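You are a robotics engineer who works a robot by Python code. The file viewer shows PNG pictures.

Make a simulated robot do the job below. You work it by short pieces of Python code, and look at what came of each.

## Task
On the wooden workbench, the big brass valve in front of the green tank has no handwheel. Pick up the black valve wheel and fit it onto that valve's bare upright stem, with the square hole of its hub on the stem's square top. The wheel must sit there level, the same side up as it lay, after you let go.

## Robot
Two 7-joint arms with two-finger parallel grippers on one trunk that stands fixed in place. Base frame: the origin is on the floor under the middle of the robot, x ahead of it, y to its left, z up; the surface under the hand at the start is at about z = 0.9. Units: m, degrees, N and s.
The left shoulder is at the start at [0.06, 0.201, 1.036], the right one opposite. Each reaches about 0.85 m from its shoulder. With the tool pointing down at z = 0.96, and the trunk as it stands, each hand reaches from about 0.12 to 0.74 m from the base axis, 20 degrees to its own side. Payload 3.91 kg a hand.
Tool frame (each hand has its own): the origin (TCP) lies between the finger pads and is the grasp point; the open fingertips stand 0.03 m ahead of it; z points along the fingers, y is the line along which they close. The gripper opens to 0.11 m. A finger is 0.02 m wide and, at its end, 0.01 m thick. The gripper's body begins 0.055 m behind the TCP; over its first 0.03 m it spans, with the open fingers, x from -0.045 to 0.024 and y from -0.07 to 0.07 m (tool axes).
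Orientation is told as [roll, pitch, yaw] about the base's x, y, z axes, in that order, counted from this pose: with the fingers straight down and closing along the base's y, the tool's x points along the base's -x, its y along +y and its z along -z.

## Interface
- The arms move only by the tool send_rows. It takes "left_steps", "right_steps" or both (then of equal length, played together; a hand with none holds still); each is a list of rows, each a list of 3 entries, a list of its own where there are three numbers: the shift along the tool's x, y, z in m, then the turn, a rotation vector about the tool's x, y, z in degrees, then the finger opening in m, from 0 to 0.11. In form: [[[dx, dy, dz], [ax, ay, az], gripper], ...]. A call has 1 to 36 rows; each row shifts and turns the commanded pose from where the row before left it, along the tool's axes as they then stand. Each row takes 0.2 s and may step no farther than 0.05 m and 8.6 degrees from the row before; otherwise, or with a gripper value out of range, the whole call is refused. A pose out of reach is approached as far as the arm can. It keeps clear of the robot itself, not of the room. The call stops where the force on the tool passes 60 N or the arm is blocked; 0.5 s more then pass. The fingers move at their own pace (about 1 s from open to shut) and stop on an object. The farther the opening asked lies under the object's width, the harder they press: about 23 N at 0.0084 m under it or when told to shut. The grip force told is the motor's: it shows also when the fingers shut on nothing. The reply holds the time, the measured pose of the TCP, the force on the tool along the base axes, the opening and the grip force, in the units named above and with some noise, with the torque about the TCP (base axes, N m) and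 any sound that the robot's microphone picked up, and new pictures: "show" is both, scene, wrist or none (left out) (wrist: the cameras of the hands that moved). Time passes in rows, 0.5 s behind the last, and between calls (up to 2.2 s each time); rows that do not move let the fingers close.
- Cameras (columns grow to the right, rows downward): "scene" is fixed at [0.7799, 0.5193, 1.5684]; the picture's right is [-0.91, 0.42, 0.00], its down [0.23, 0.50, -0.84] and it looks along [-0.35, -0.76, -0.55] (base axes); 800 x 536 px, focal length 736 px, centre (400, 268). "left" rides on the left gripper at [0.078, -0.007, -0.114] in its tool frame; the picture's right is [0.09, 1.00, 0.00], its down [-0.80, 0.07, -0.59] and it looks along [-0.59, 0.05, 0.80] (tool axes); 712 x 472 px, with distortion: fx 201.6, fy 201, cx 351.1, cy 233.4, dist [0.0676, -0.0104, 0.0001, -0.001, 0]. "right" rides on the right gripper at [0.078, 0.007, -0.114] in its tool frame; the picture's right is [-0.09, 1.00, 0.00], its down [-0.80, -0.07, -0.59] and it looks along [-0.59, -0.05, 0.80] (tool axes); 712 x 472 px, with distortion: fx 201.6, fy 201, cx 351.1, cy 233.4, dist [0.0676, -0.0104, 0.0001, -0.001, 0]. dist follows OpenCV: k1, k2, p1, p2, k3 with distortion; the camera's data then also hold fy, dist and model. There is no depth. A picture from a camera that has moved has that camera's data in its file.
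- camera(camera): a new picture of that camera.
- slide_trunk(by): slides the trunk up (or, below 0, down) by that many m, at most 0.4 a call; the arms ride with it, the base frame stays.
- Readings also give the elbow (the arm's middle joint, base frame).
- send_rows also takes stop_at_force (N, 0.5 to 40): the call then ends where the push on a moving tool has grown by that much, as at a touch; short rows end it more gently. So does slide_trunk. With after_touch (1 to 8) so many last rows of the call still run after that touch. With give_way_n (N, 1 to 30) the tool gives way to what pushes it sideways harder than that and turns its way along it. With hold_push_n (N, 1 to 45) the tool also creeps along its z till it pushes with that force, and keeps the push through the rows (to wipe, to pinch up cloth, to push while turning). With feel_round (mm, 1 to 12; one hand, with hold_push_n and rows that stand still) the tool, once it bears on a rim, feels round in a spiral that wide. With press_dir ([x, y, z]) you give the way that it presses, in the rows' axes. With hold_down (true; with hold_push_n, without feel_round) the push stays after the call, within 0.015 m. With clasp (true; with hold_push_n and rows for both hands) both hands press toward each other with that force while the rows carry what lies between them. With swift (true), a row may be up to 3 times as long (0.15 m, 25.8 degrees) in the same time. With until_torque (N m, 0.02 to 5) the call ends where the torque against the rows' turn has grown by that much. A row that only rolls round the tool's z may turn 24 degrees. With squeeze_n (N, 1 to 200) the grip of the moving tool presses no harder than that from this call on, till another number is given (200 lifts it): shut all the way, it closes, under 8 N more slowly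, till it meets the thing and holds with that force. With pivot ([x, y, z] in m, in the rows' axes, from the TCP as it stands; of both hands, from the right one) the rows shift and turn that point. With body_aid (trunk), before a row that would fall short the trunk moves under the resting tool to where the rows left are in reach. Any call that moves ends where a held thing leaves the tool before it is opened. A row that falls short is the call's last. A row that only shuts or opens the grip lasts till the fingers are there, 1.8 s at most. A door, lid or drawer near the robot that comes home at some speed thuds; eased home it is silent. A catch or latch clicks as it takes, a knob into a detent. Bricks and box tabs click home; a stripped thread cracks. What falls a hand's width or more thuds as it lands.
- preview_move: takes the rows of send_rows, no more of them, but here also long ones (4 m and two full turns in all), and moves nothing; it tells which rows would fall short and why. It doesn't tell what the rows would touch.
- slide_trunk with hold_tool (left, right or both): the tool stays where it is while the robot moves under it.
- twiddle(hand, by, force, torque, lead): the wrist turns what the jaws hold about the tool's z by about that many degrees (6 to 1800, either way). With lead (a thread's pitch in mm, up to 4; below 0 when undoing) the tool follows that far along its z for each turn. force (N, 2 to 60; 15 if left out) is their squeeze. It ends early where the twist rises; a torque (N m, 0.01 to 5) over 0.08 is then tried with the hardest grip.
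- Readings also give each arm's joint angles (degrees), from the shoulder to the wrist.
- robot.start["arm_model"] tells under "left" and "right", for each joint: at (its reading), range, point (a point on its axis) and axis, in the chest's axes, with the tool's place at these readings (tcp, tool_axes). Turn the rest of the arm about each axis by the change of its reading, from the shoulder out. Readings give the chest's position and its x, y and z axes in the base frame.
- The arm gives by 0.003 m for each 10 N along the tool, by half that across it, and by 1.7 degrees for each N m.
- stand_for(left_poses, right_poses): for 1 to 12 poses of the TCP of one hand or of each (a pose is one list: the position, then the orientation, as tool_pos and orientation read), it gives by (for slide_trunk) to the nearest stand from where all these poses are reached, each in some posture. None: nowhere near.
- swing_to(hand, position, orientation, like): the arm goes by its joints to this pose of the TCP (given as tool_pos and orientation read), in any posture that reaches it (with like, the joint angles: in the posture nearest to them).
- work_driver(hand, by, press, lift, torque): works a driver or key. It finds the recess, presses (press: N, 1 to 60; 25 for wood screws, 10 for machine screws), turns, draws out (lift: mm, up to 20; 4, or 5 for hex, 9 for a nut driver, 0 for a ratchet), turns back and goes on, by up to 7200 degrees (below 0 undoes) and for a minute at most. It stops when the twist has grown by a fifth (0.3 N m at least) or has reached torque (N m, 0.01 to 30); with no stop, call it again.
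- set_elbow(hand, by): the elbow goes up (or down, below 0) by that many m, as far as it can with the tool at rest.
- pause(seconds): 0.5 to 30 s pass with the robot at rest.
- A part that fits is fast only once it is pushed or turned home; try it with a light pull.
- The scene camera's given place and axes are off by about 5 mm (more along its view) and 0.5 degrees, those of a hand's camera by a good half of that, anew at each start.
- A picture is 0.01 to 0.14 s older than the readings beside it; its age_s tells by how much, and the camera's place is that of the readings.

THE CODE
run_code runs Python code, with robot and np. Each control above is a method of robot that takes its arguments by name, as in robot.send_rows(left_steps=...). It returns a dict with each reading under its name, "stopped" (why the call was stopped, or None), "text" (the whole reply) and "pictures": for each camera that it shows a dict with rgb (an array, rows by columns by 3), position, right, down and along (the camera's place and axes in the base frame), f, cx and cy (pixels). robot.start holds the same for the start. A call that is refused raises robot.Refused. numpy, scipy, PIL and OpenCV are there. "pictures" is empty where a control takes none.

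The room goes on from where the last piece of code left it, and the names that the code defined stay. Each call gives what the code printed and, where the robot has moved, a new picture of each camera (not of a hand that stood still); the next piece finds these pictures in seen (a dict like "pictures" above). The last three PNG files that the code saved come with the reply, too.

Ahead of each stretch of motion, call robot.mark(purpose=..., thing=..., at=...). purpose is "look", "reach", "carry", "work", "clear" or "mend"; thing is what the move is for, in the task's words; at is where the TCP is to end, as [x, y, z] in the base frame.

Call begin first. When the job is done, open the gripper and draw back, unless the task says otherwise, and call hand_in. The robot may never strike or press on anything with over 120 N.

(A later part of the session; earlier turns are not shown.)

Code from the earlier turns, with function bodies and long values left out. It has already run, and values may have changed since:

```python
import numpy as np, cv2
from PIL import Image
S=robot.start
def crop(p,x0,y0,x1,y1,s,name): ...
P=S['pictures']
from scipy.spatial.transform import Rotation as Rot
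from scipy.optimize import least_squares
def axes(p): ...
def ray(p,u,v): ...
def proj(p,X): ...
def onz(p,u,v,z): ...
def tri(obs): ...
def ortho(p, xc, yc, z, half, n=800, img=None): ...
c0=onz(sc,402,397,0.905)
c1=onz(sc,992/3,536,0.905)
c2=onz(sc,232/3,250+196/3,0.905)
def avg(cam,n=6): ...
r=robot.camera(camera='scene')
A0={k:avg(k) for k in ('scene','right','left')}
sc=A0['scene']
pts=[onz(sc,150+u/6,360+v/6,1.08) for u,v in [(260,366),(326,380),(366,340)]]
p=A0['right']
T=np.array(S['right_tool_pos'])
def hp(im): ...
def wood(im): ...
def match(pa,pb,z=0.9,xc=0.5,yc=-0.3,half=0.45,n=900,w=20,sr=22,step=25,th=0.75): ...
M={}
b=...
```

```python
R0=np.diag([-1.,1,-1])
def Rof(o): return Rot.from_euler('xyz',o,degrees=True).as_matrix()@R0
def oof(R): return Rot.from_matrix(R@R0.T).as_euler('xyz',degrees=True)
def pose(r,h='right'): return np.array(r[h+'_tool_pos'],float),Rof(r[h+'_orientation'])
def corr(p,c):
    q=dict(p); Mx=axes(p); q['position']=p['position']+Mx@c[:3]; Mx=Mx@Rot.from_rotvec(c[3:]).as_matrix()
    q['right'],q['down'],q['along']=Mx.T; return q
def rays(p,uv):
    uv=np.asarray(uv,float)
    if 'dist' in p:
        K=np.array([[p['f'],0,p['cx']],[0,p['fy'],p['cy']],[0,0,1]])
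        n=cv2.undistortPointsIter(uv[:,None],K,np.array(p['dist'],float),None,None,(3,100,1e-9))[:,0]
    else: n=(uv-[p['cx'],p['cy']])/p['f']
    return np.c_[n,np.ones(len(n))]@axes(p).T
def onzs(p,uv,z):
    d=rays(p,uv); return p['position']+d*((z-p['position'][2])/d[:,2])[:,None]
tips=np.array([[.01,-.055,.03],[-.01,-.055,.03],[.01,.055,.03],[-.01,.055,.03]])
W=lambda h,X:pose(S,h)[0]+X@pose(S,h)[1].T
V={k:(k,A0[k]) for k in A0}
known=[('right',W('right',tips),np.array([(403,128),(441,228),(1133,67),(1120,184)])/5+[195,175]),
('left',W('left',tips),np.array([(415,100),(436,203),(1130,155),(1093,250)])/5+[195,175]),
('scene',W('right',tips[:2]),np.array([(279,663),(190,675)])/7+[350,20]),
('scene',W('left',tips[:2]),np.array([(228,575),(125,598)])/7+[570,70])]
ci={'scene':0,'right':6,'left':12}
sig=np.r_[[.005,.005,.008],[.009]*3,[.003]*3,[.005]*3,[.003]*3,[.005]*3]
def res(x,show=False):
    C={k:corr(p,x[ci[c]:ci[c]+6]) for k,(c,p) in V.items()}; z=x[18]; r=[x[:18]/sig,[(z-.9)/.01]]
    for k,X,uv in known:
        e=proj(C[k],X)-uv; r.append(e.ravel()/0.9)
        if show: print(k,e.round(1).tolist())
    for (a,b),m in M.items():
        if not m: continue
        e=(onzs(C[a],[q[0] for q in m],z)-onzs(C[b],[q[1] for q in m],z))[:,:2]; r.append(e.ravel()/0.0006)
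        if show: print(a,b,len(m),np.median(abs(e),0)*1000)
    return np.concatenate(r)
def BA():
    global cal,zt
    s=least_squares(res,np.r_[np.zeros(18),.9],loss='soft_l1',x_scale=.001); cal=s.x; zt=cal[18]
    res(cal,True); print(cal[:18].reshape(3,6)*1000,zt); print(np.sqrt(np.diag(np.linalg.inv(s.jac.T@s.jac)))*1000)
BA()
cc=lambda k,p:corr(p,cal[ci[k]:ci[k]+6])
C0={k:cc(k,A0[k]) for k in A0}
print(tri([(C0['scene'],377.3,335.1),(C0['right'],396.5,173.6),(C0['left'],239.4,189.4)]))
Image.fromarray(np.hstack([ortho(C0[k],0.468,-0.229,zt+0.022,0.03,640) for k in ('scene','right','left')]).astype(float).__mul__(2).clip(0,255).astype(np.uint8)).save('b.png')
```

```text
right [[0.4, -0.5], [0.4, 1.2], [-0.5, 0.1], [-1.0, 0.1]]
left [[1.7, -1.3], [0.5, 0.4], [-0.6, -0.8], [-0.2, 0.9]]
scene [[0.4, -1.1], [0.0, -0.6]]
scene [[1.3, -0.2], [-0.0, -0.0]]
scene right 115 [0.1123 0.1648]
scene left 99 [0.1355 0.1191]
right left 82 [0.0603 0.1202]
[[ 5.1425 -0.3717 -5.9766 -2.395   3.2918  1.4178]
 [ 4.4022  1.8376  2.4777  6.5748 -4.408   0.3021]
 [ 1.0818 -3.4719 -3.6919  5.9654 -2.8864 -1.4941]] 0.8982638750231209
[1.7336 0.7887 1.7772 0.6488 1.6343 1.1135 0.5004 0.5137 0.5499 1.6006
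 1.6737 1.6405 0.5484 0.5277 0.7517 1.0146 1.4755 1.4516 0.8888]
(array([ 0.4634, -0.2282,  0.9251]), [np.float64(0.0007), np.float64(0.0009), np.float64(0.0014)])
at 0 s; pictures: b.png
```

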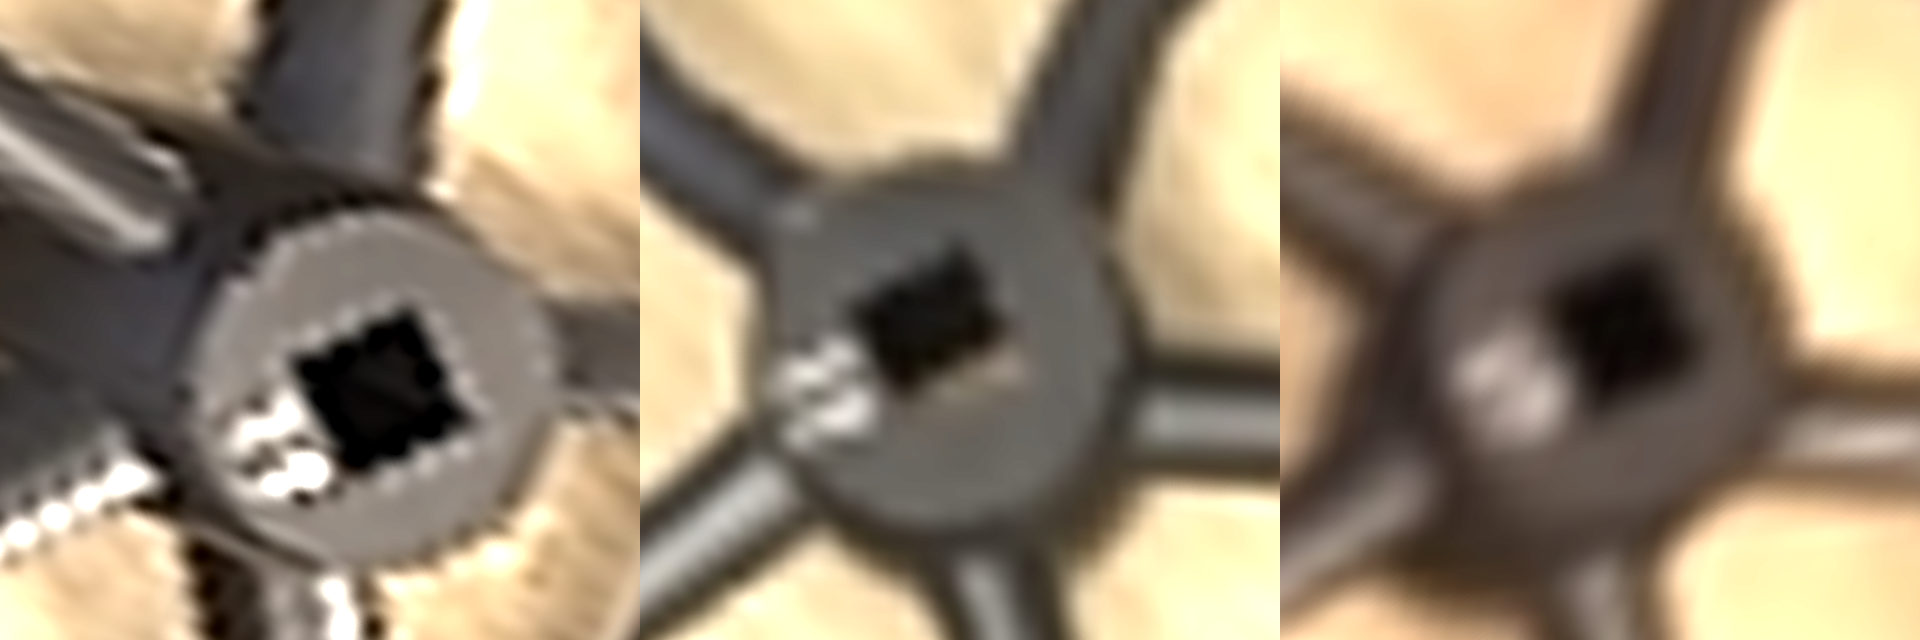

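```python
sc=C0['scene']
b=onz(sc,856/3,250+686/3,zt+.006); print('clamp base',b)
for z in (0.97,0.975,0.98): print(z,onz(sc,842/3,250+557/3,z),onz(sc,745/3,250+535/3,z))
print('corner',tri([(C0['scene'],402,397),(C0['right'],446.5,169.7),(C0['left'],287.4,194.3)]))
sob=np.array([(218,208),(333,236),(393,160),(288,130),(188,322),(358,358),(465,236),(255,665),(422,700),(530,580)])/16+[178,380]
def stempts(x,y,zc,h1,h2,s,st,a):
    an=np.radians(a+45+np.array([-90,0,90,180]));u=np.c_[np.cos(an),np.sin(an),0*an]/2**.5
    return np.vstack([[x,y,zc+h2]+st*u,([x,y,zc+h1]+s*u)[:3],([x,y,zc]+s*u)[:3]])
for zc in (1.06,1.07,1.08,1.09):
    s=least_squares(lambda q:(proj(sc,stempts(q[0],q[1],zc,*q[2:]))-sob).ravel(),[.73,0,.025,.03,.012,.008,45]); print(zc,s.x,np.std(s.fun))
Image.fromarray(np.hstack([ortho(C0[k],0.4635,-0.2285,zt+0.014,0.09,900) for k in ('right','scene')])).save('a.png')
Image.fromarray(ortho(sc,0.735,-0.012,1.1,0.045,900)).save('b.png')
```

```text
clamp base [ 0.6547 -0.054   0.9043]
0.97 [ 0.6532 -0.0574  0.97  ] [ 0.6828 -0.0833  0.97  ]
0.975 [ 0.6542 -0.0526  0.975 ] [ 0.6836 -0.0783  0.975 ]
0.98 [ 0.6553 -0.0477  0.98  ] [ 0.6844 -0.0732  0.98  ]
corner (array([ 0.4749, -0.12  ,  0.9032]), [np.float64(0.0014), np.float64(0.0007), np.float64(0.0017)])
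1.06 [ 0.7337 -0.0233  0.0279  0.0353  0.0115  0.0072 46.2456] 0.2029701313895061
1.07 [ 0.7345 -0.0126  0.0274  0.0346  0.0113  0.0071 46.2456] 0.20297013138946451
1.08 [ 0.7354 -0.0019  0.0268  0.0339  0.0111  0.007  46.2456] 0.2029701313895812
1.09 [ 0.7362  0.0088  0.0263  0.0332  0.0109  0.0068 46.2456] 0.20297013138950362
at 0 s; pictures: a.png, b.png
```

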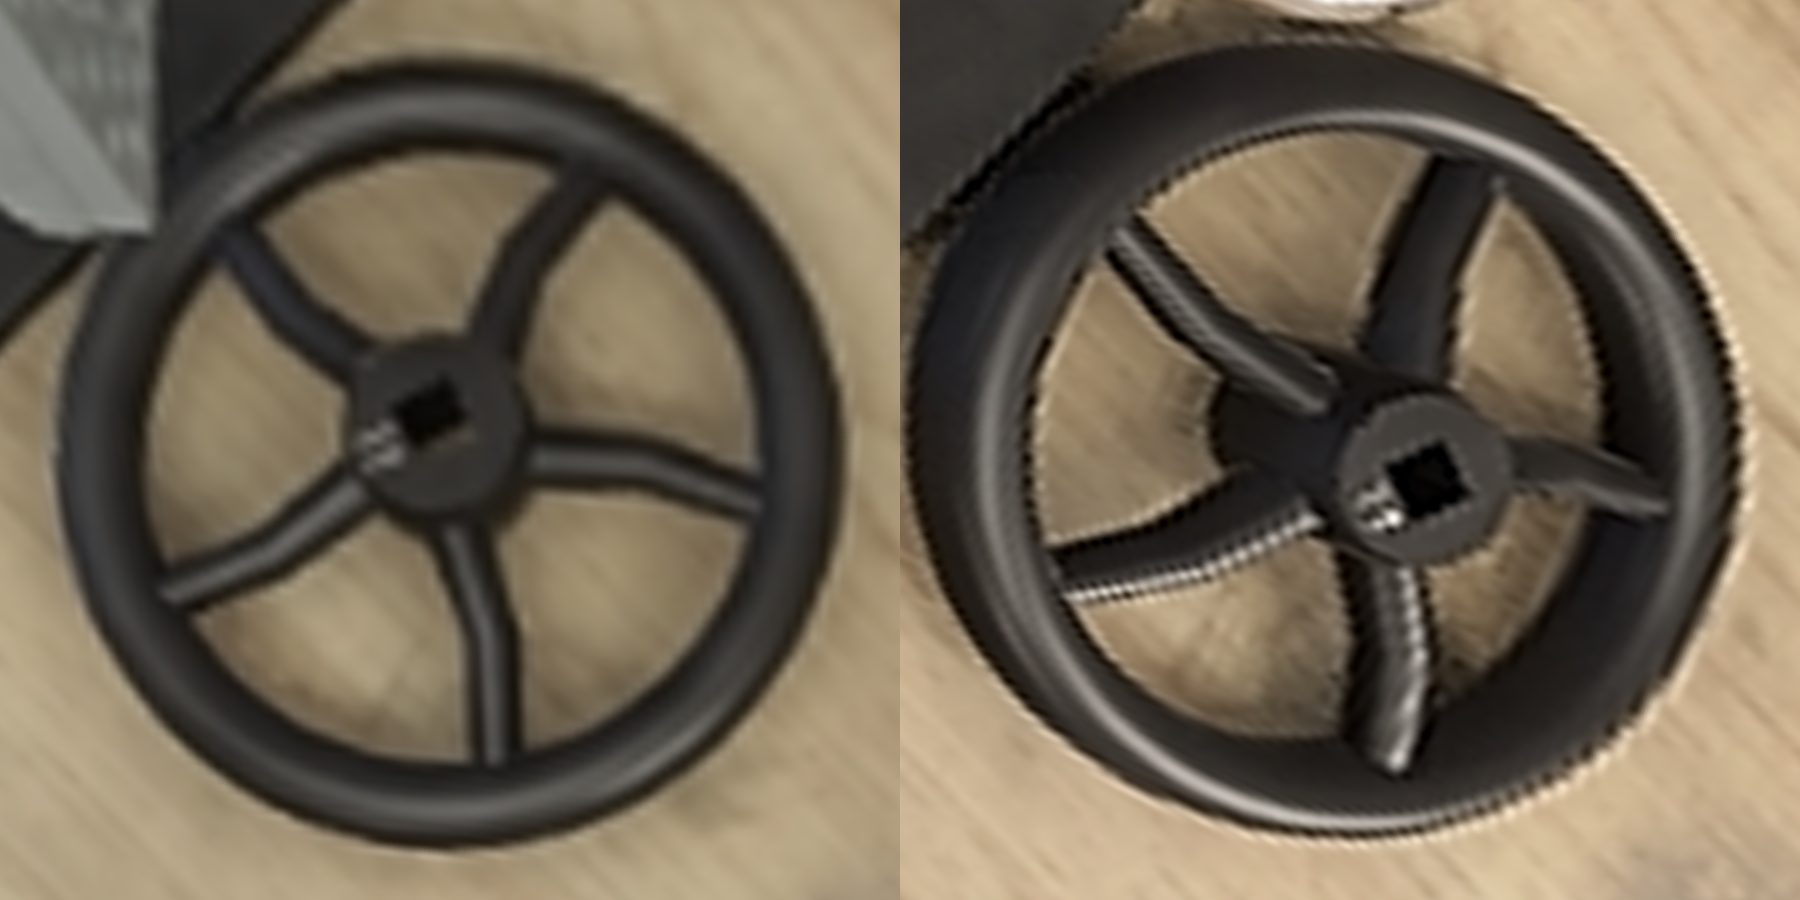

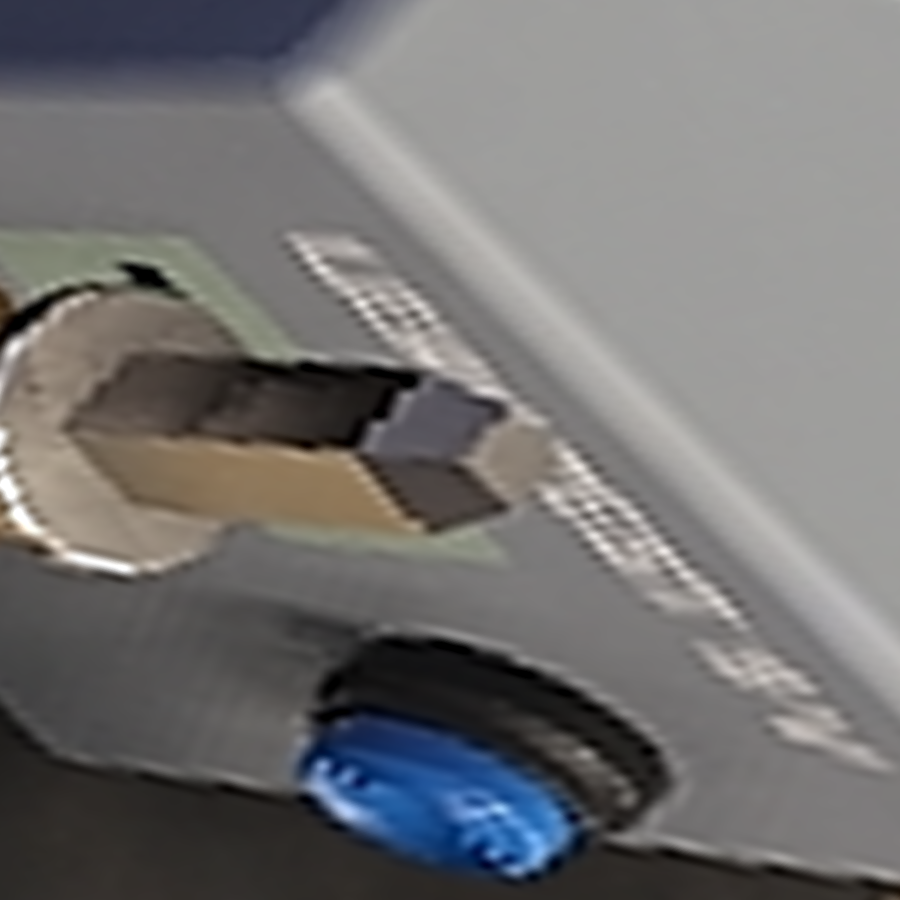

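```python
def Rg(h,t):
    h,t=np.radians([h,t]); z=np.array([np.sin(t)*np.cos(h),np.sin(t)*np.sin(h),-np.cos(t)]); x=np.array([np.cos(t)*np.cos(h),np.cos(t)*np.sin(h),np.sin(t)])
    return np.c_[x,np.cross(z,x),z]
def grasp(hub,h,t,r_in=0.019,clear=0.0025):
    R=Rg(h,t); u=np.array([np.cos(np.radians(h)),np.sin(np.radians(h)),0])
    corner=np.array(hub)-r_in*u+[0,0,clear+0.02*np.sin(np.radians(t))]
    return corner-R@[.01,0,.03],R
def rows_from(p,R,path):
    out=[]
    for q,Q,g in path:
        out.append([(R.T@(q-p)).tolist(),Rot.from_matrix(R.T@Q).as_rotvec(degrees=True).tolist(),float(g)]); p,R=q,Q
    return out
Rz=lambda a:Rot.from_euler('z',a,degrees=True).as_matrix()
hub0=np.array([0.4635,-0.2285,zt])
for t in (20,25,30):
    ps=[grasp(hub0,15,t),grasp([.736,0,1.135],35,t),grasp([.736,0,1.07],35,t)]
    L=[list(map(float,np.r_[p,oof(R)])) for p,R in ps]
    print(t,np.round(L,3)); print(robot.stand_for(right_poses=L)['text']); print(robot.stand_for(right_poses=L[1:])['text'])
t=25
p0,Rs=pose(S); pg,RG=grasp(hub0,15,t)
def Rin(s): return Rot.from_rotvec(RG[:,1]*np.radians(t)*s).as_matrix()@Rz(-165*s)@R0
print(abs(Rin(1)-RG).max())
pp=pg-0.05*RG[:,2]
path=[(p0+(pp-p0)*s,Rin(s),.03) for s in np.linspace(0,1,13)[1:]]+[(pg,RG,.03),(pg+[0,0,.15],RG,.03),(*grasp([.66,-.07,1.135],30,t),.03),(*grasp([.736,0,1.135],35,t),.03)]
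r=robot.preview_move(right_steps=rows_from(p0,Rs,path)); print(r)
```

```text
20 [[   0.426   -0.239    0.932    0.      20.    -165.   ]
 [   0.704   -0.022    1.169    0.      20.    -145.   ]
 [   0.704   -0.022    1.104    0.      20.    -145.   ]]
by: None
by: None
25 [[   0.424   -0.239    0.932    0.      25.    -165.   ]
 [   0.703   -0.023    1.169    0.      25.    -145.   ]
 [   0.703   -0.023    1.104    0.      25.    -145.   ]]
by: None
by: None
30 [[   0.422   -0.24     0.932    0.      30.    -165.   ]
 [   0.701   -0.024    1.168    0.      30.    -145.   ]
 [   0.701   -0.024    1.103    0.      30.    -145.   ]]
by: 0.1
by: 0.1
2.7755575615628914e-16
{'stopped': None, 'text': 'right hand would fall short: row 16 (row 16: joint 4 at its end (1 is at the shoulder); short by 0.018 m and 1.0 degrees; the last pose is in reach with the trunk moved by 0.05 m; with body_aid the robot looks for a place from which the rows are in reach)', 'right hand would fall short': 'row 16 (row 16: joint 4 at its end (1 is at the shoulder); short by 0.018 m and 1.0 degrees; the last pose is in reach with the trunk moved by 0.05 m; with body_aid the robot looks for a place from which the rows are in reach)', 'pictures': {}}
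at 0 s; pictures: scene
```

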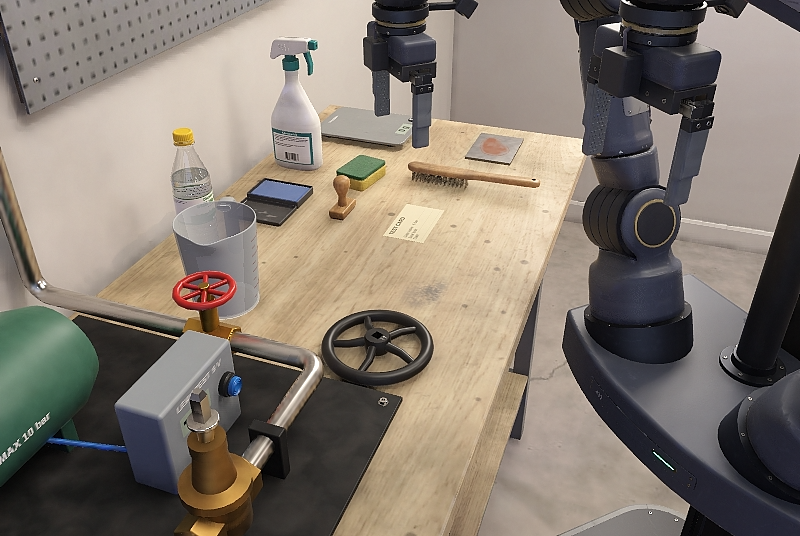

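```python
am=S['arm_model']['right']
def fk(q,dz=0):
    R=np.eye(3);tt=np.zeros(3);pts=[]
    for i in range(7):
        a=np.array(am['axis'][i]);a=a/np.linalg.norm(a);pt=np.array(am['point'][i]); pts.append(R@pt+tt)
        Q=Rot.from_rotvec(a*np.radians(q[i]-am['at'][i])).as_matrix(); tt=tt+R@(pt-Q@pt); R=R@Q
    o=np.array(S['chest position'])+[0,0,dz]
    return R@am['tcp']+tt+o,R@np.array(am['tool_axes']).T,np.array(pts)+o
def ik(p,R,dz,q3):
    def f(q):
        a,B,_=fk(q,dz); return np.r_[(a-p)*1000,Rot.from_matrix(B.T@R).as_rotvec(degrees=True),(q[2]-q3)*.1]
    s=least_squares(f,[0,40,q3,70,0,40,160],bounds=np.array(am['range']).T); 
    s2=least_squares(f,[0,40,q3,70,0,40,-160],bounds=np.array(am['range']).T); s=s if s.cost<s2.cost else s2
    return s.x.round(0),round(s.cost,2),fk(s.x,dz)[2][3]
t=30
for nm,(p,R),dz in (('grasp',grasp(hub0,15,t),0),('over',grasp([.736,0,1.135],35,t),.1),('seat',grasp([.736,0,1.07],35,t),.1)):
    for q3 in (-30,-10,10,30): print(nm,*ik(p,R,dz,q3))
```

```text
grasp [-19.  13. -30. 129.   3.   9. 149.] 0.0 [ 0.1312 -0.2906  1.3539]
grasp [ -3.  12. -12. 129. -21.  10. 172.] 0.02 [ 0.1276 -0.3118  1.348 ]
grasp [  17.   12.   10.  129.  -42.   12. -168.] 0.0 [ 0.1245 -0.3334  1.3402]
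grasp [  35.   13.   30.  129.  -56.   16. -156.] 0.0 [ 0.1219 -0.3552  1.3304]
over [-28.  57. -30.  42.  19.  62. 151.] 0.0 [ 0.3098 -0.1371  1.354 ]
over [-22.  55. -10.  42.  -0.  61. 158.] 0.0 [ 0.3177 -0.1711  1.3522]
over [-15.  55.  10.  42. -20.  62. 166.] 0.0 [ 0.3284 -0.2017  1.3411]
over [ -8.  57.  30.  42. -39.  65. 172.] 0.0 [ 0.3413 -0.2273  1.3212]
seat [-28.  59. -30.  51.  22.  52. 147.] 0.0 [ 0.3157 -0.1325  1.3455]
seat [-20.  57. -10.  51.   0.  50. 157.] 0.0 [ 0.3249 -0.1733  1.3436]
seat [-12.  57.  10.  51. -21.  52. 166.] 0.0 [ 0.3362 -0.2101  1.3302]
seat [ -6.  58.  24.  50. -35.  54. 172.] 0.21 [ 0.3454 -0.233   1.3139]
at 0 s; pictures: none, as the robot has not moved
```

```python
pg,RG=grasp(hub0,15,t); pp=pg-0.06*RG[:,2]
def ease(n,k=3):
    w=np.minimum(1,np.minimum(np.arange(1,n+1),np.arange(n,0,-1))/k); return np.cumsum(w)/w.sum()
def bez(Ps,s):
    Ps=[np.array(q,float) for q in Ps]
    while len(Ps)>1: Ps=[a+(b-a)*s for a,b in zip(Ps,Ps[1:])]
    return Ps[0]
path_in=[(bez([p0,pp-0.07*RG[:,2],pp],s),Rin(s),.11+(.028-.11)*min(1,s*1.2)) for s in ease(23)]
rows=rows_from(p0,Rs,path_in); print(max(np.linalg.norm(r[1]) for r in rows),pp)
r=robot.preview_move(right_steps=rows_from(p0,Rs,path_in+[(pg,RG,.03),(pg+[0.02,0.02,.08],RG,.03),(*grasp([.66,-.07,1.04],30,t),.03),(*grasp([.736,0,1.04],35,t),.03),(*grasp([.736,0,0.96],35,t),.03)])); print(r['text'])
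```

```text
7.985756755631137 [ 0.3933 -0.2473  0.9837]
every row is in reach
at 0 s; pictures: scene
```

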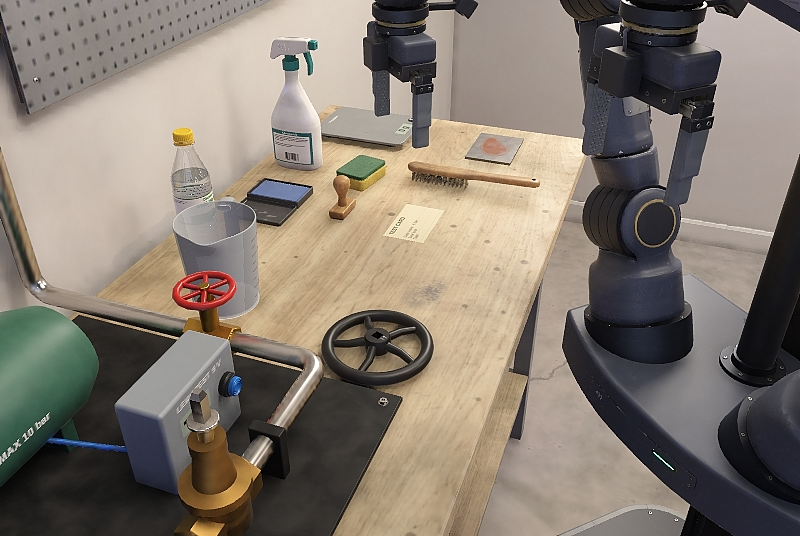

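```python
robot.mark(purpose='reach',thing='black valve wheel',at=pg.tolist())
r=robot.send_rows(right_steps=rows); print(r['text']); r1=r
A1={k:avg(k,4) for k in ('scene','right')}
V['r1']=('right',A1['right'])
C1={k:cc(k,A1[k]) for k in A1}
Image.fromarray(np.hstack([ortho(C1[k],0.4635,-0.2285,zt+0.0145,0.09,900) for k in ('right','scene')])).save('a.png')
```

```text
time_s: 5.8
left_tool_pos: [0.3066, 0.0371, 1.2898]
left_orientation: [0.1, 0.2, 0.0]
left_contact_force: [-0.6, 0.3, -0.6]
left_torque: [0.02, 0.02, 0.0]
left_grip_width: 0.11
left_gripper_force: 0.0
left_joint angles: [-58.9, 15.5, -10.0, 65.4, -11.4, 114.2, 45.7]
left_elbow: [0.1068, 0.2402, 1.3674]
right_tool_pos: [0.3905, -0.2466, 0.9844]
right_orientation: [-0.2, 29.9, -164.9]
right_contact_force: [-0.6, -0.5, 0.1]
right_torque: [0.0, 0.0, 0.02]
right_grip_width: 0.027
right_gripper_force: 0.1
right_joint angles: [18.3, -2.1, 11.9, 130.4, -16.9, 22.4, 167.4]
right_elbow: [0.0491, -0.3133, 1.3551]
right joints allow a turn about the tool's z of: [0.0, -340.0]
trunk travel left (down, up): [-0.48, 0.11]
chest position: [0.0009, -0.0008, 1.0353]
chest axes: [[1.0, 0.0, -0.0009], [0.0, 1.0, 0.0005], [0.0009, -0.0005, 1.0]]
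at 6 s; pictures: scene, right, a.png
```

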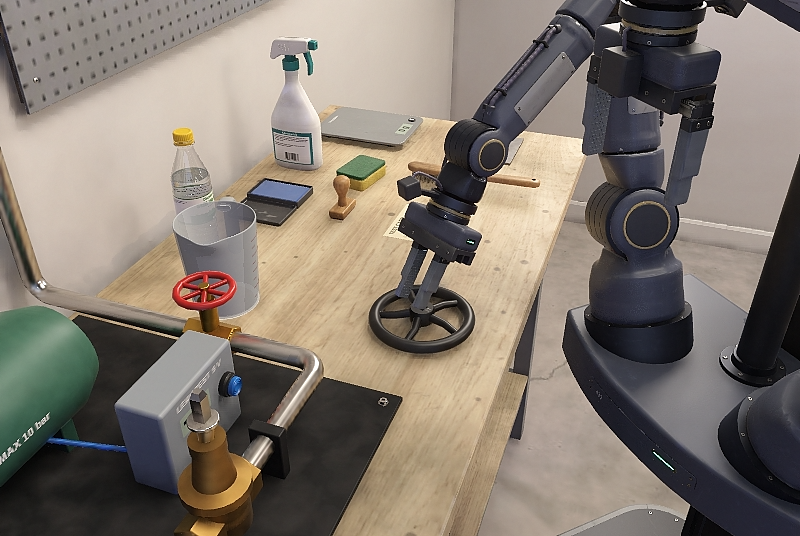

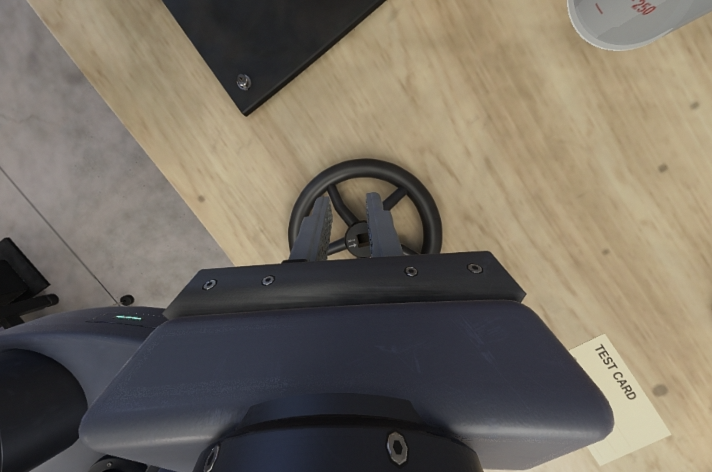

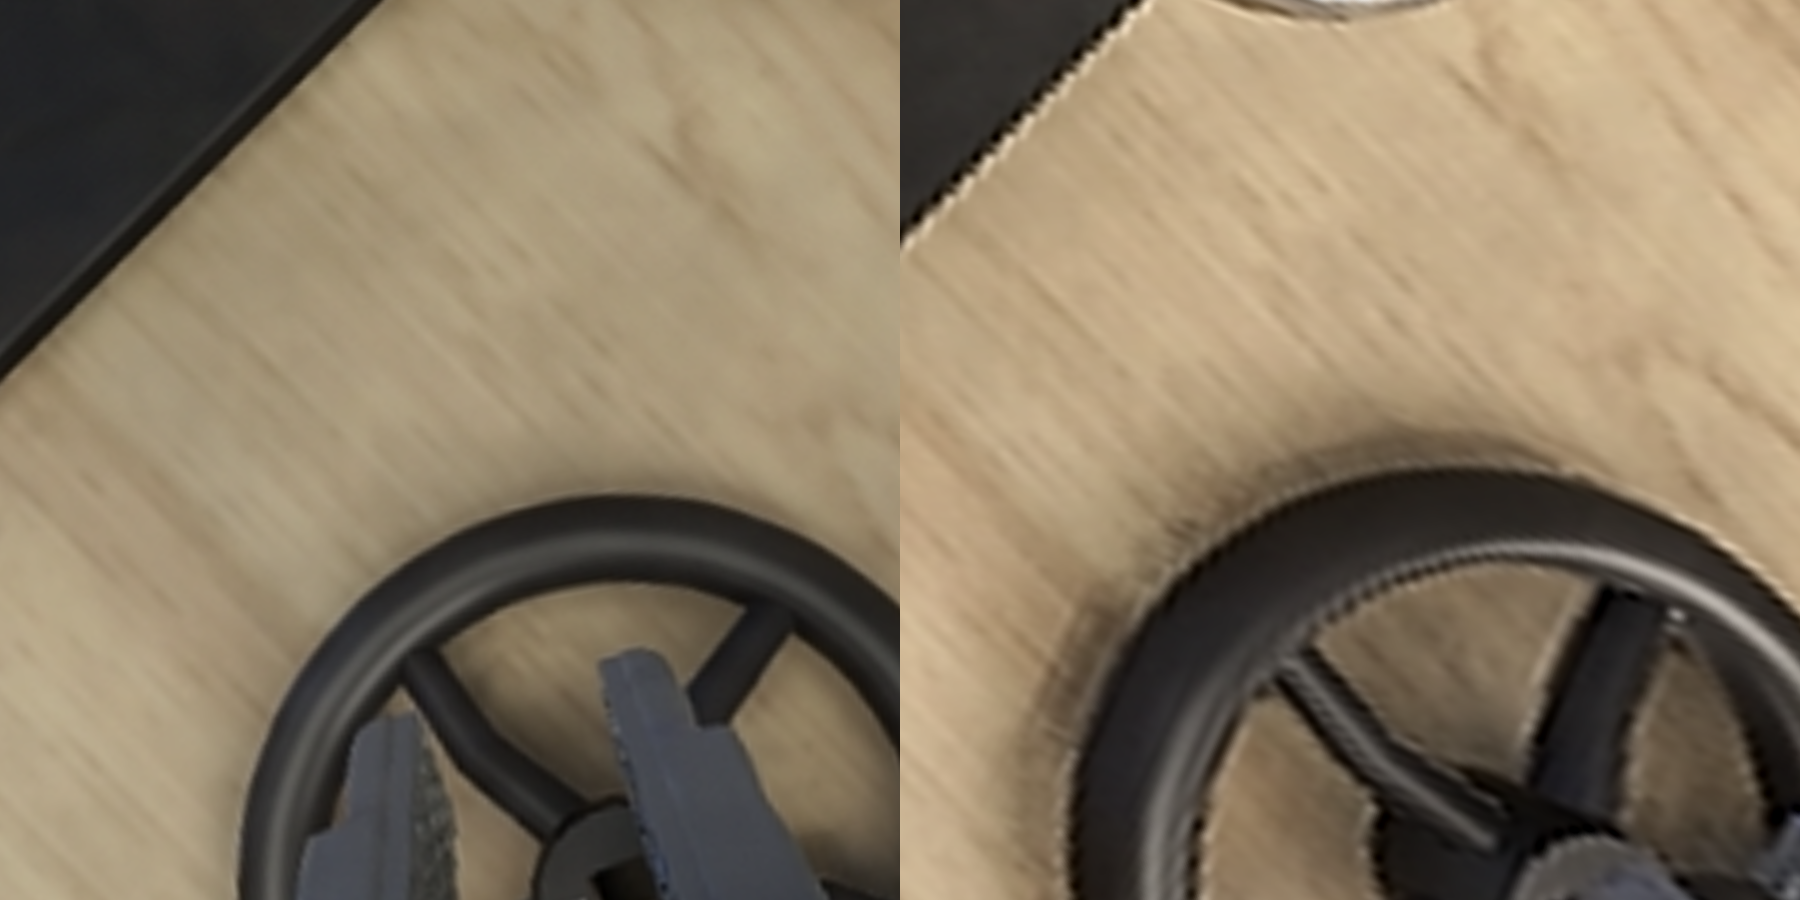

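```python
V['s1']=('scene',A1['scene'])
M['r1','s1']=match(C1['right'],C1['scene']); M['r1','right']=match(C1['right'],C0['right'])
BA()
A1b={k:avg(k,4) for k in ('scene','right','left')}
C0={k:cc(k,A0[k]) for k in A0};C1={k:cc(k,A1b[k]) for k in A1b}
print(np.abs(A1b['scene']['rgb'].astype(float)-A1['scene']['rgb'])[280:360,360:480].max())
Image.fromarray(np.hstack([ortho(C1[k],0.376,-0.264,zt+0.0145,0.09,900) for k in ('right','scene')])).save('a.png')
Image.fromarray(ortho(C1['left'],0.376,-0.264,zt+0.0145,0.09,900)).save('b.png')
crop(A1b['right'],280,150,450,270,8,'c.png')
```

```text
right [[2.3, 1.5], [2.2, 2.9], [0.6, 2.3], [0.1, 2.0]]
left [[2.7, -0.6], [1.5, 1.0], [-0.3, -0.4], [0.2, 1.2]]
scene [[0.5, -0.6], [0.1, -0.1]]
scene [[1.5, 0.3], [0.2, 0.5]]
scene right 115 [0.1604 0.1722]
scene left 99 [0.1546 0.119 ]
right left 82 [0.0999 0.1286]
r1 s1 47 [0.198 0.218]
r1 right 27 [0.137  0.2016]
[[ 3.1186 -1.2135 -7.2643 -2.8039  4.9551  2.4135]
 [ 3.6036 -0.1292  1.5775  3.1823 -6.1294  0.3151]
 [ 0.6629 -3.8734 -4.4843  5.3324 -3.589  -0.3302]] 0.8975348889627822
[1.5658 0.6864 1.0841 0.4206 1.4789 0.9418 0.2542 0.3135 0.5334 0.5971
 0.8819 1.5803 0.5414 0.4874 0.7387 0.7245 1.1752 1.2502 0.686 ]
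3.0
at 6 s; pictures: a.png, b.png, c.png
```

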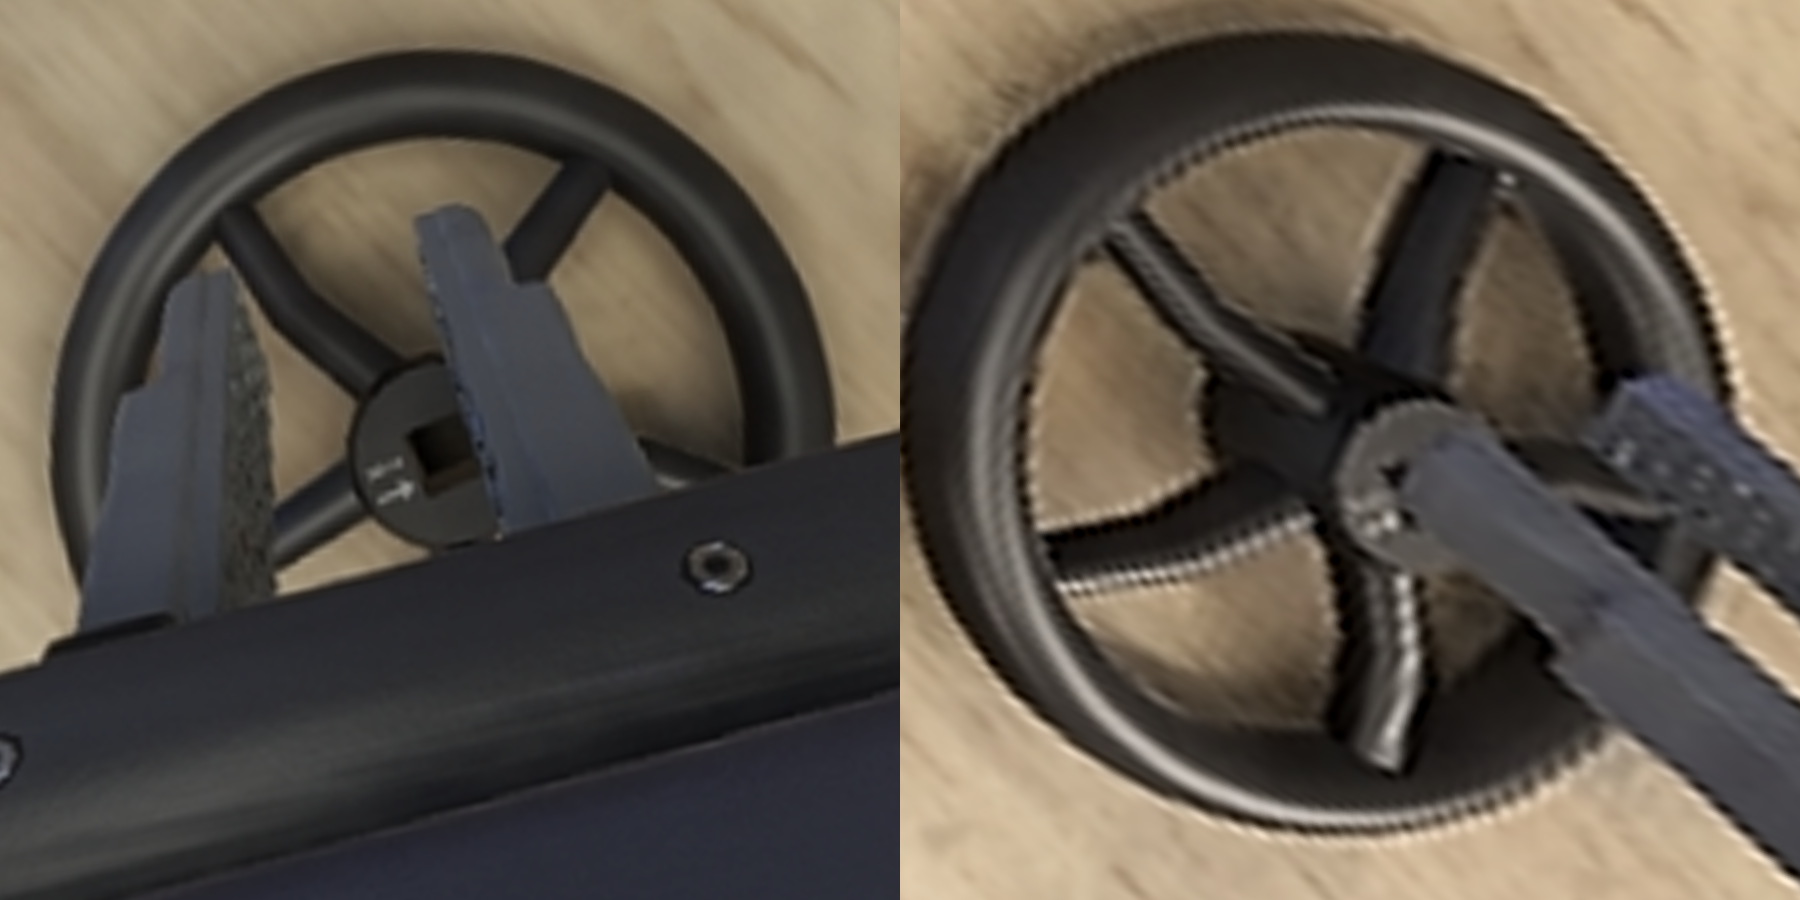

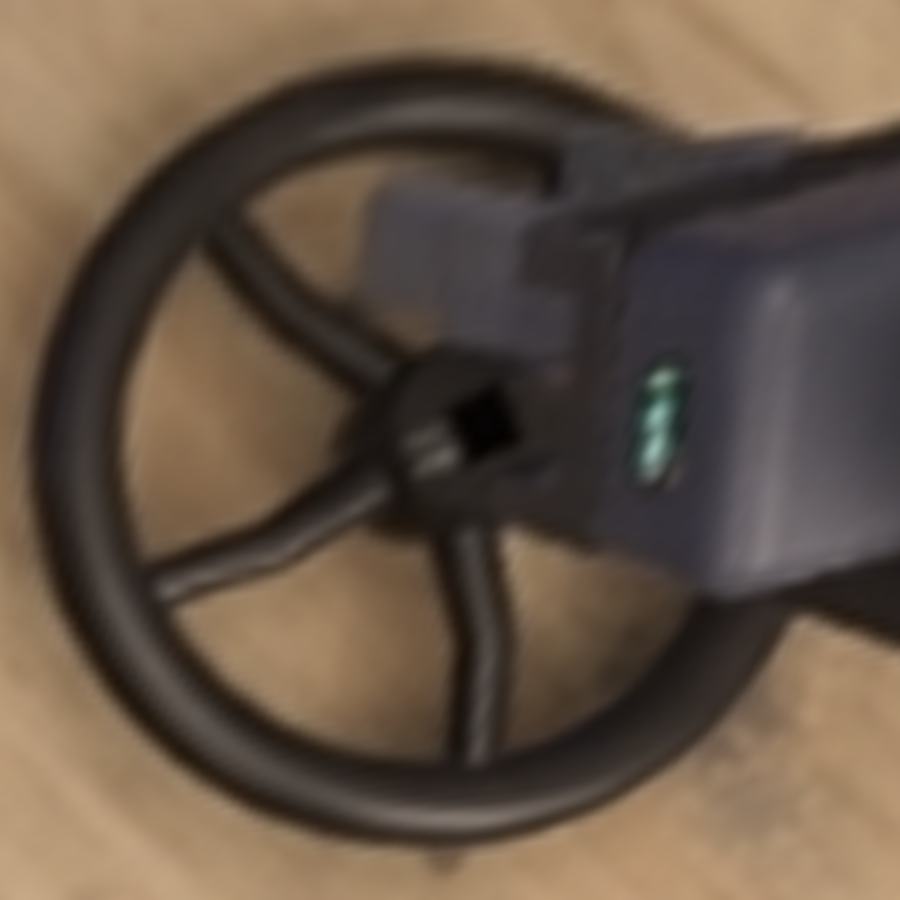

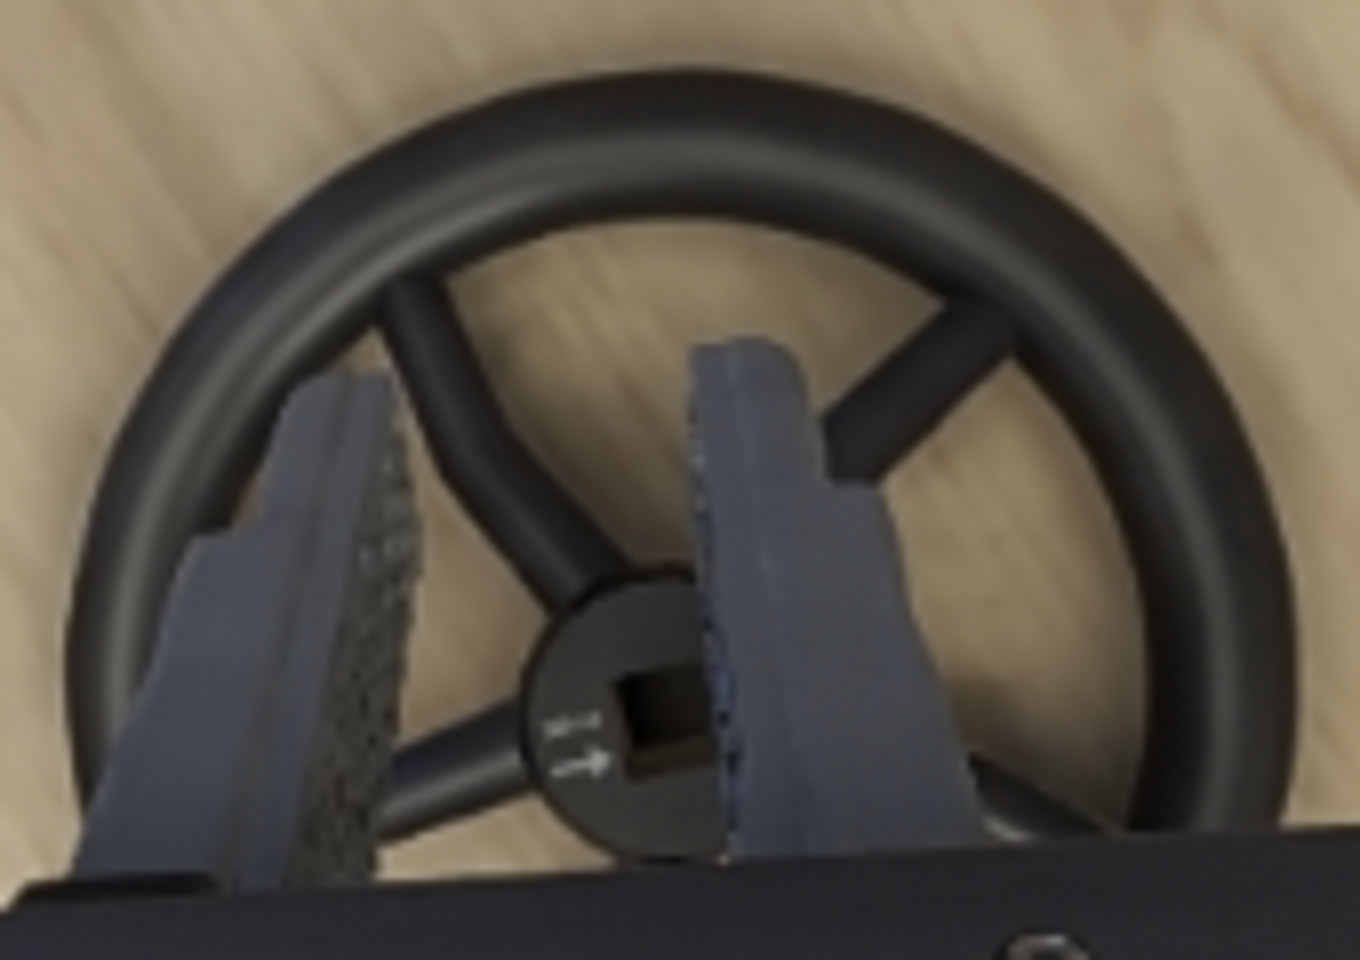

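```python
hub1=np.array([0.3772,-0.2628,0.899])
pg,RG=grasp(hub1,15,t,clear=0.003); pp=pg+[0,0,.03]
p,R=pose(r1)
from scipy.spatial.transform import Slerp
def sl(Ra,Rb,s): return Ra@Rot.from_rotvec(Rot.from_matrix(Ra.T@Rb).as_rotvec()*s).as_matrix()
path=[(bez([p,pp+[0,0,.02],pp],s),sl(R,RG,s),.027) for s in ease(7)]
pv=robot.preview_move(right_steps=rows_from(p,R,path+[(pg,RG,.027)])); print(pv['text'])
if pv['text']=='every row is in reach':
    robot.mark(purpose='reach',thing='black valve wheel',at=pg.tolist())
    r=robot.send_rows(right_steps=rows_from(p,R,path)); print(r['text'],pp); r2=r
    A2={k:avg(k,4) for k in ('scene','right')}; C2={k:cc(k,A2[k]) for k in A2}
    Image.fromarray(np.hstack([ortho(C2[k],hub1[0],hub1[1],zt+0.0145,0.09,900) for k in ('right','scene')])).save('a.png')
```

```text
every row is in reach
time_s: 7.4
left_tool_pos: [0.3065, 0.037, 1.2898]
left_orientation: [0.1, 0.2, 0.0]
left_contact_force: [0.9, 0.2, -0.1]
left_torque: [-0.05, 0.0, -0.03]
left_grip_width: 0.11
left_gripper_force: 0.0
left_joint angles: [-58.9, 15.5, -10.0, 65.4, -11.4, 114.2, 45.7]
left_elbow: [0.1068, 0.2402, 1.3674]
right_tool_pos: [0.3361, -0.2736, 0.9628]
right_orientation: [-0.2, 29.9, -165.3]
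right_contact_force: [0.6, 0.6, 0.2]
right_torque: [0.01, 0.02, 0.0]
right_grip_width: 0.027
right_gripper_force: 0.1
right_joint angles: [17.7, -9.2, -0.2, 139.3, -3.2, 19.0, 144.9]
right_elbow: [0.0084, -0.3003, 1.3513]
right joints allow a turn about the tool's z of: [100.0, -360.0]
trunk travel left (down, up): [-0.48, 0.11]
chest position: [0.0008, -0.0009, 1.0353]
chest axes: [[1.0, 0.0, -0.0009], [0.0, 1.0, 0.0006], [0.0009, -0.0006, 1.0]] [ 0.336  -0.2738  0.963 ]
at 7 s; pictures: scene, right, a.png
```

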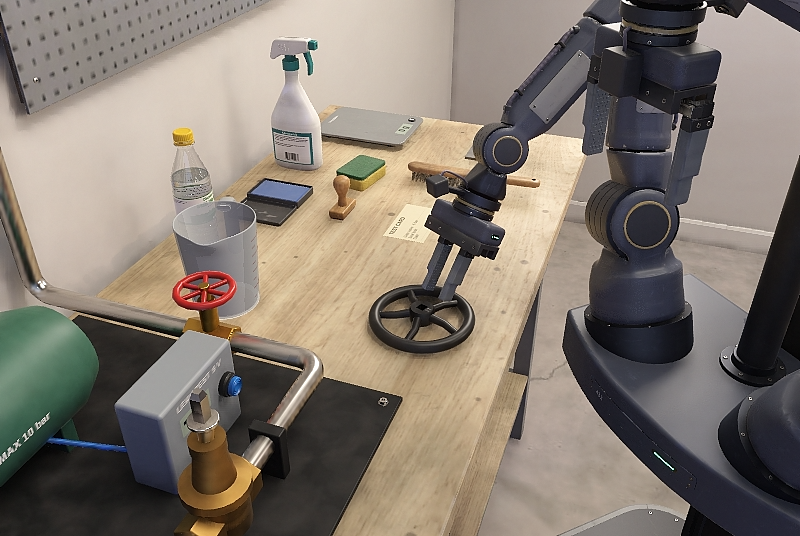

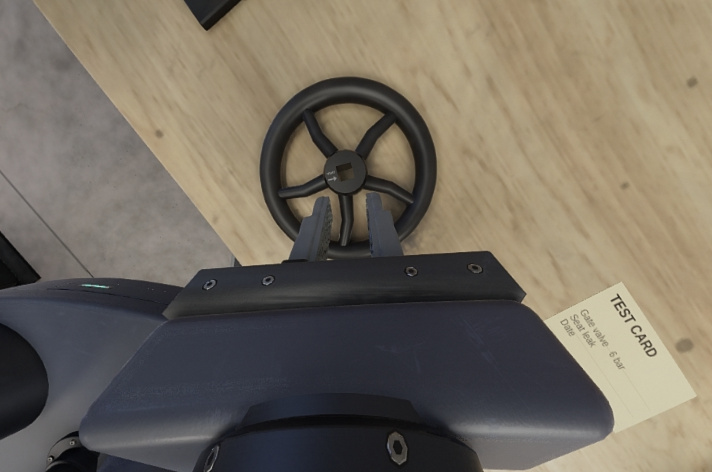

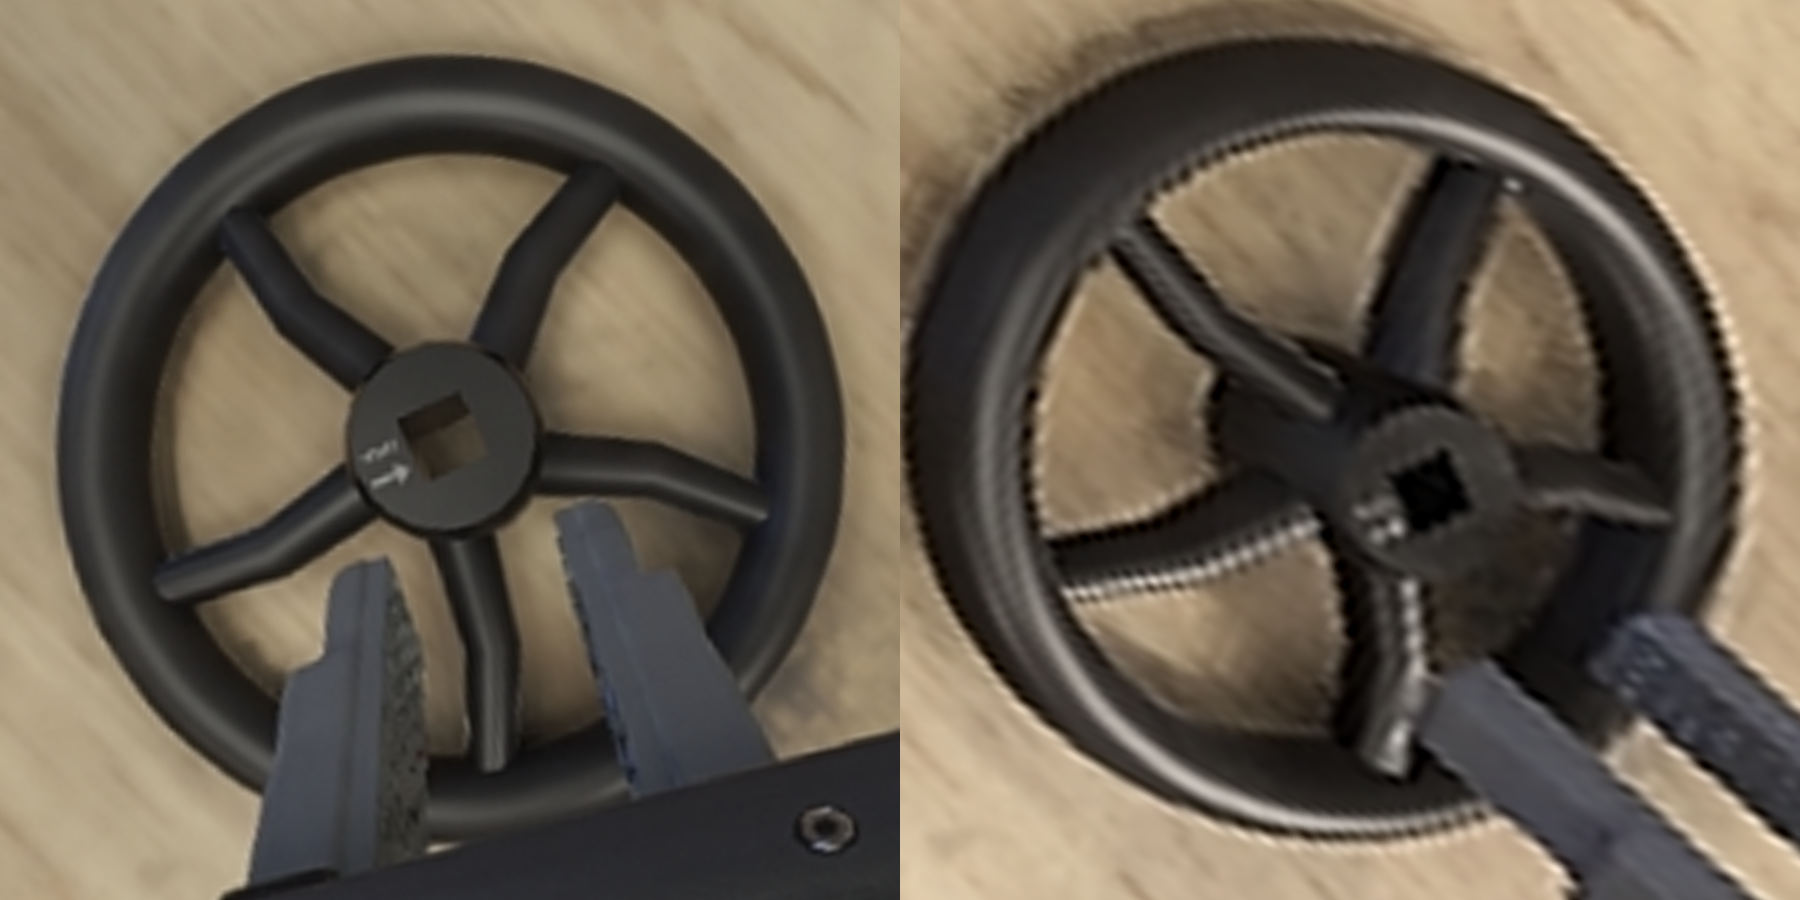

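```python
n=np.array([-np.sin(np.radians(15)),np.cos(np.radians(15)),0])
pg,RG=grasp(hub1+0.0018*n,15.3,t,r_in=0.020,clear=0.0025)
p,R=pose(r2)
path=[(p+(pg-p)*s,sl(R,RG,s),.027) for s in ease(6,2)]
r=robot.send_rows(right_steps=rows_from(p,R,path),stop_at_force=6,show='wrist')
def rep(r): print('\n'.join(l for l in r['text'].split('\n') if not l.startswith(('left','chest axes'))))
rep(r); print(pg); r3=r
if not r['stopped']:
    r=robot.send_rows(right_steps=[[[0,0,0],[0,0,0],0.0]]); rep(r); r4=r
    A4={k:avg(k,4) for k in ('scene','right')}
    crop(A4['right'],230,30,460,270,5,'a.png'); crop(A4['scene'],360,250,490,360,8,'b.png')
```

```text
time_s: 9.3
right_tool_pos: [0.3348, -0.2731, 0.9328]
right_orientation: [0.5, 30.0, -164.5]
right_contact_force: [0.2, 0.2, -0.3]
right_torque: [0.0, 0.01, 0.05]
right_grip_width: 0.027
right_gripper_force: 0.0
right_joint angles: [17.4, -3.3, -2.9, 141.9, -0.9, 10.2, 139.9]
right_elbow: [0.0415, -0.3132, 1.3544]
right joints allow a turn about the tool's z of: [40.0, -360.0]
trunk travel left (down, up): [-0.48, 0.11]
chest position: [0.0008, -0.0009, 1.0353]
[ 0.3346 -0.2726  0.9325]
time_s: 10.1
right_tool_pos: [0.3353, -0.2738, 0.9326]
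right_orientation: [0.4, 30.1, -165.3]
right_contact_force: [0.9, -1.2, 0.6]
right_mean force: [0.15, 0.09, 0.67]
right_torque: [0.04, -0.12, -0.36]
right_grip_width: 0.0109
right_gripper_force: 23.1
right_joint angles: [17.8, -3.4, -2.7, 141.9, -1.4, 10.1, 141.0]
right_elbow: [0.0412, -0.3114, 1.356]
right joints allow a turn about the tool's z of: [40.0, -360.0]
trunk travel left (down, up): [-0.48, 0.11]
chest position: [0.0007, -0.0009, 1.0353]
at 10 s; pictures: scene, right, a.png, b.png
```

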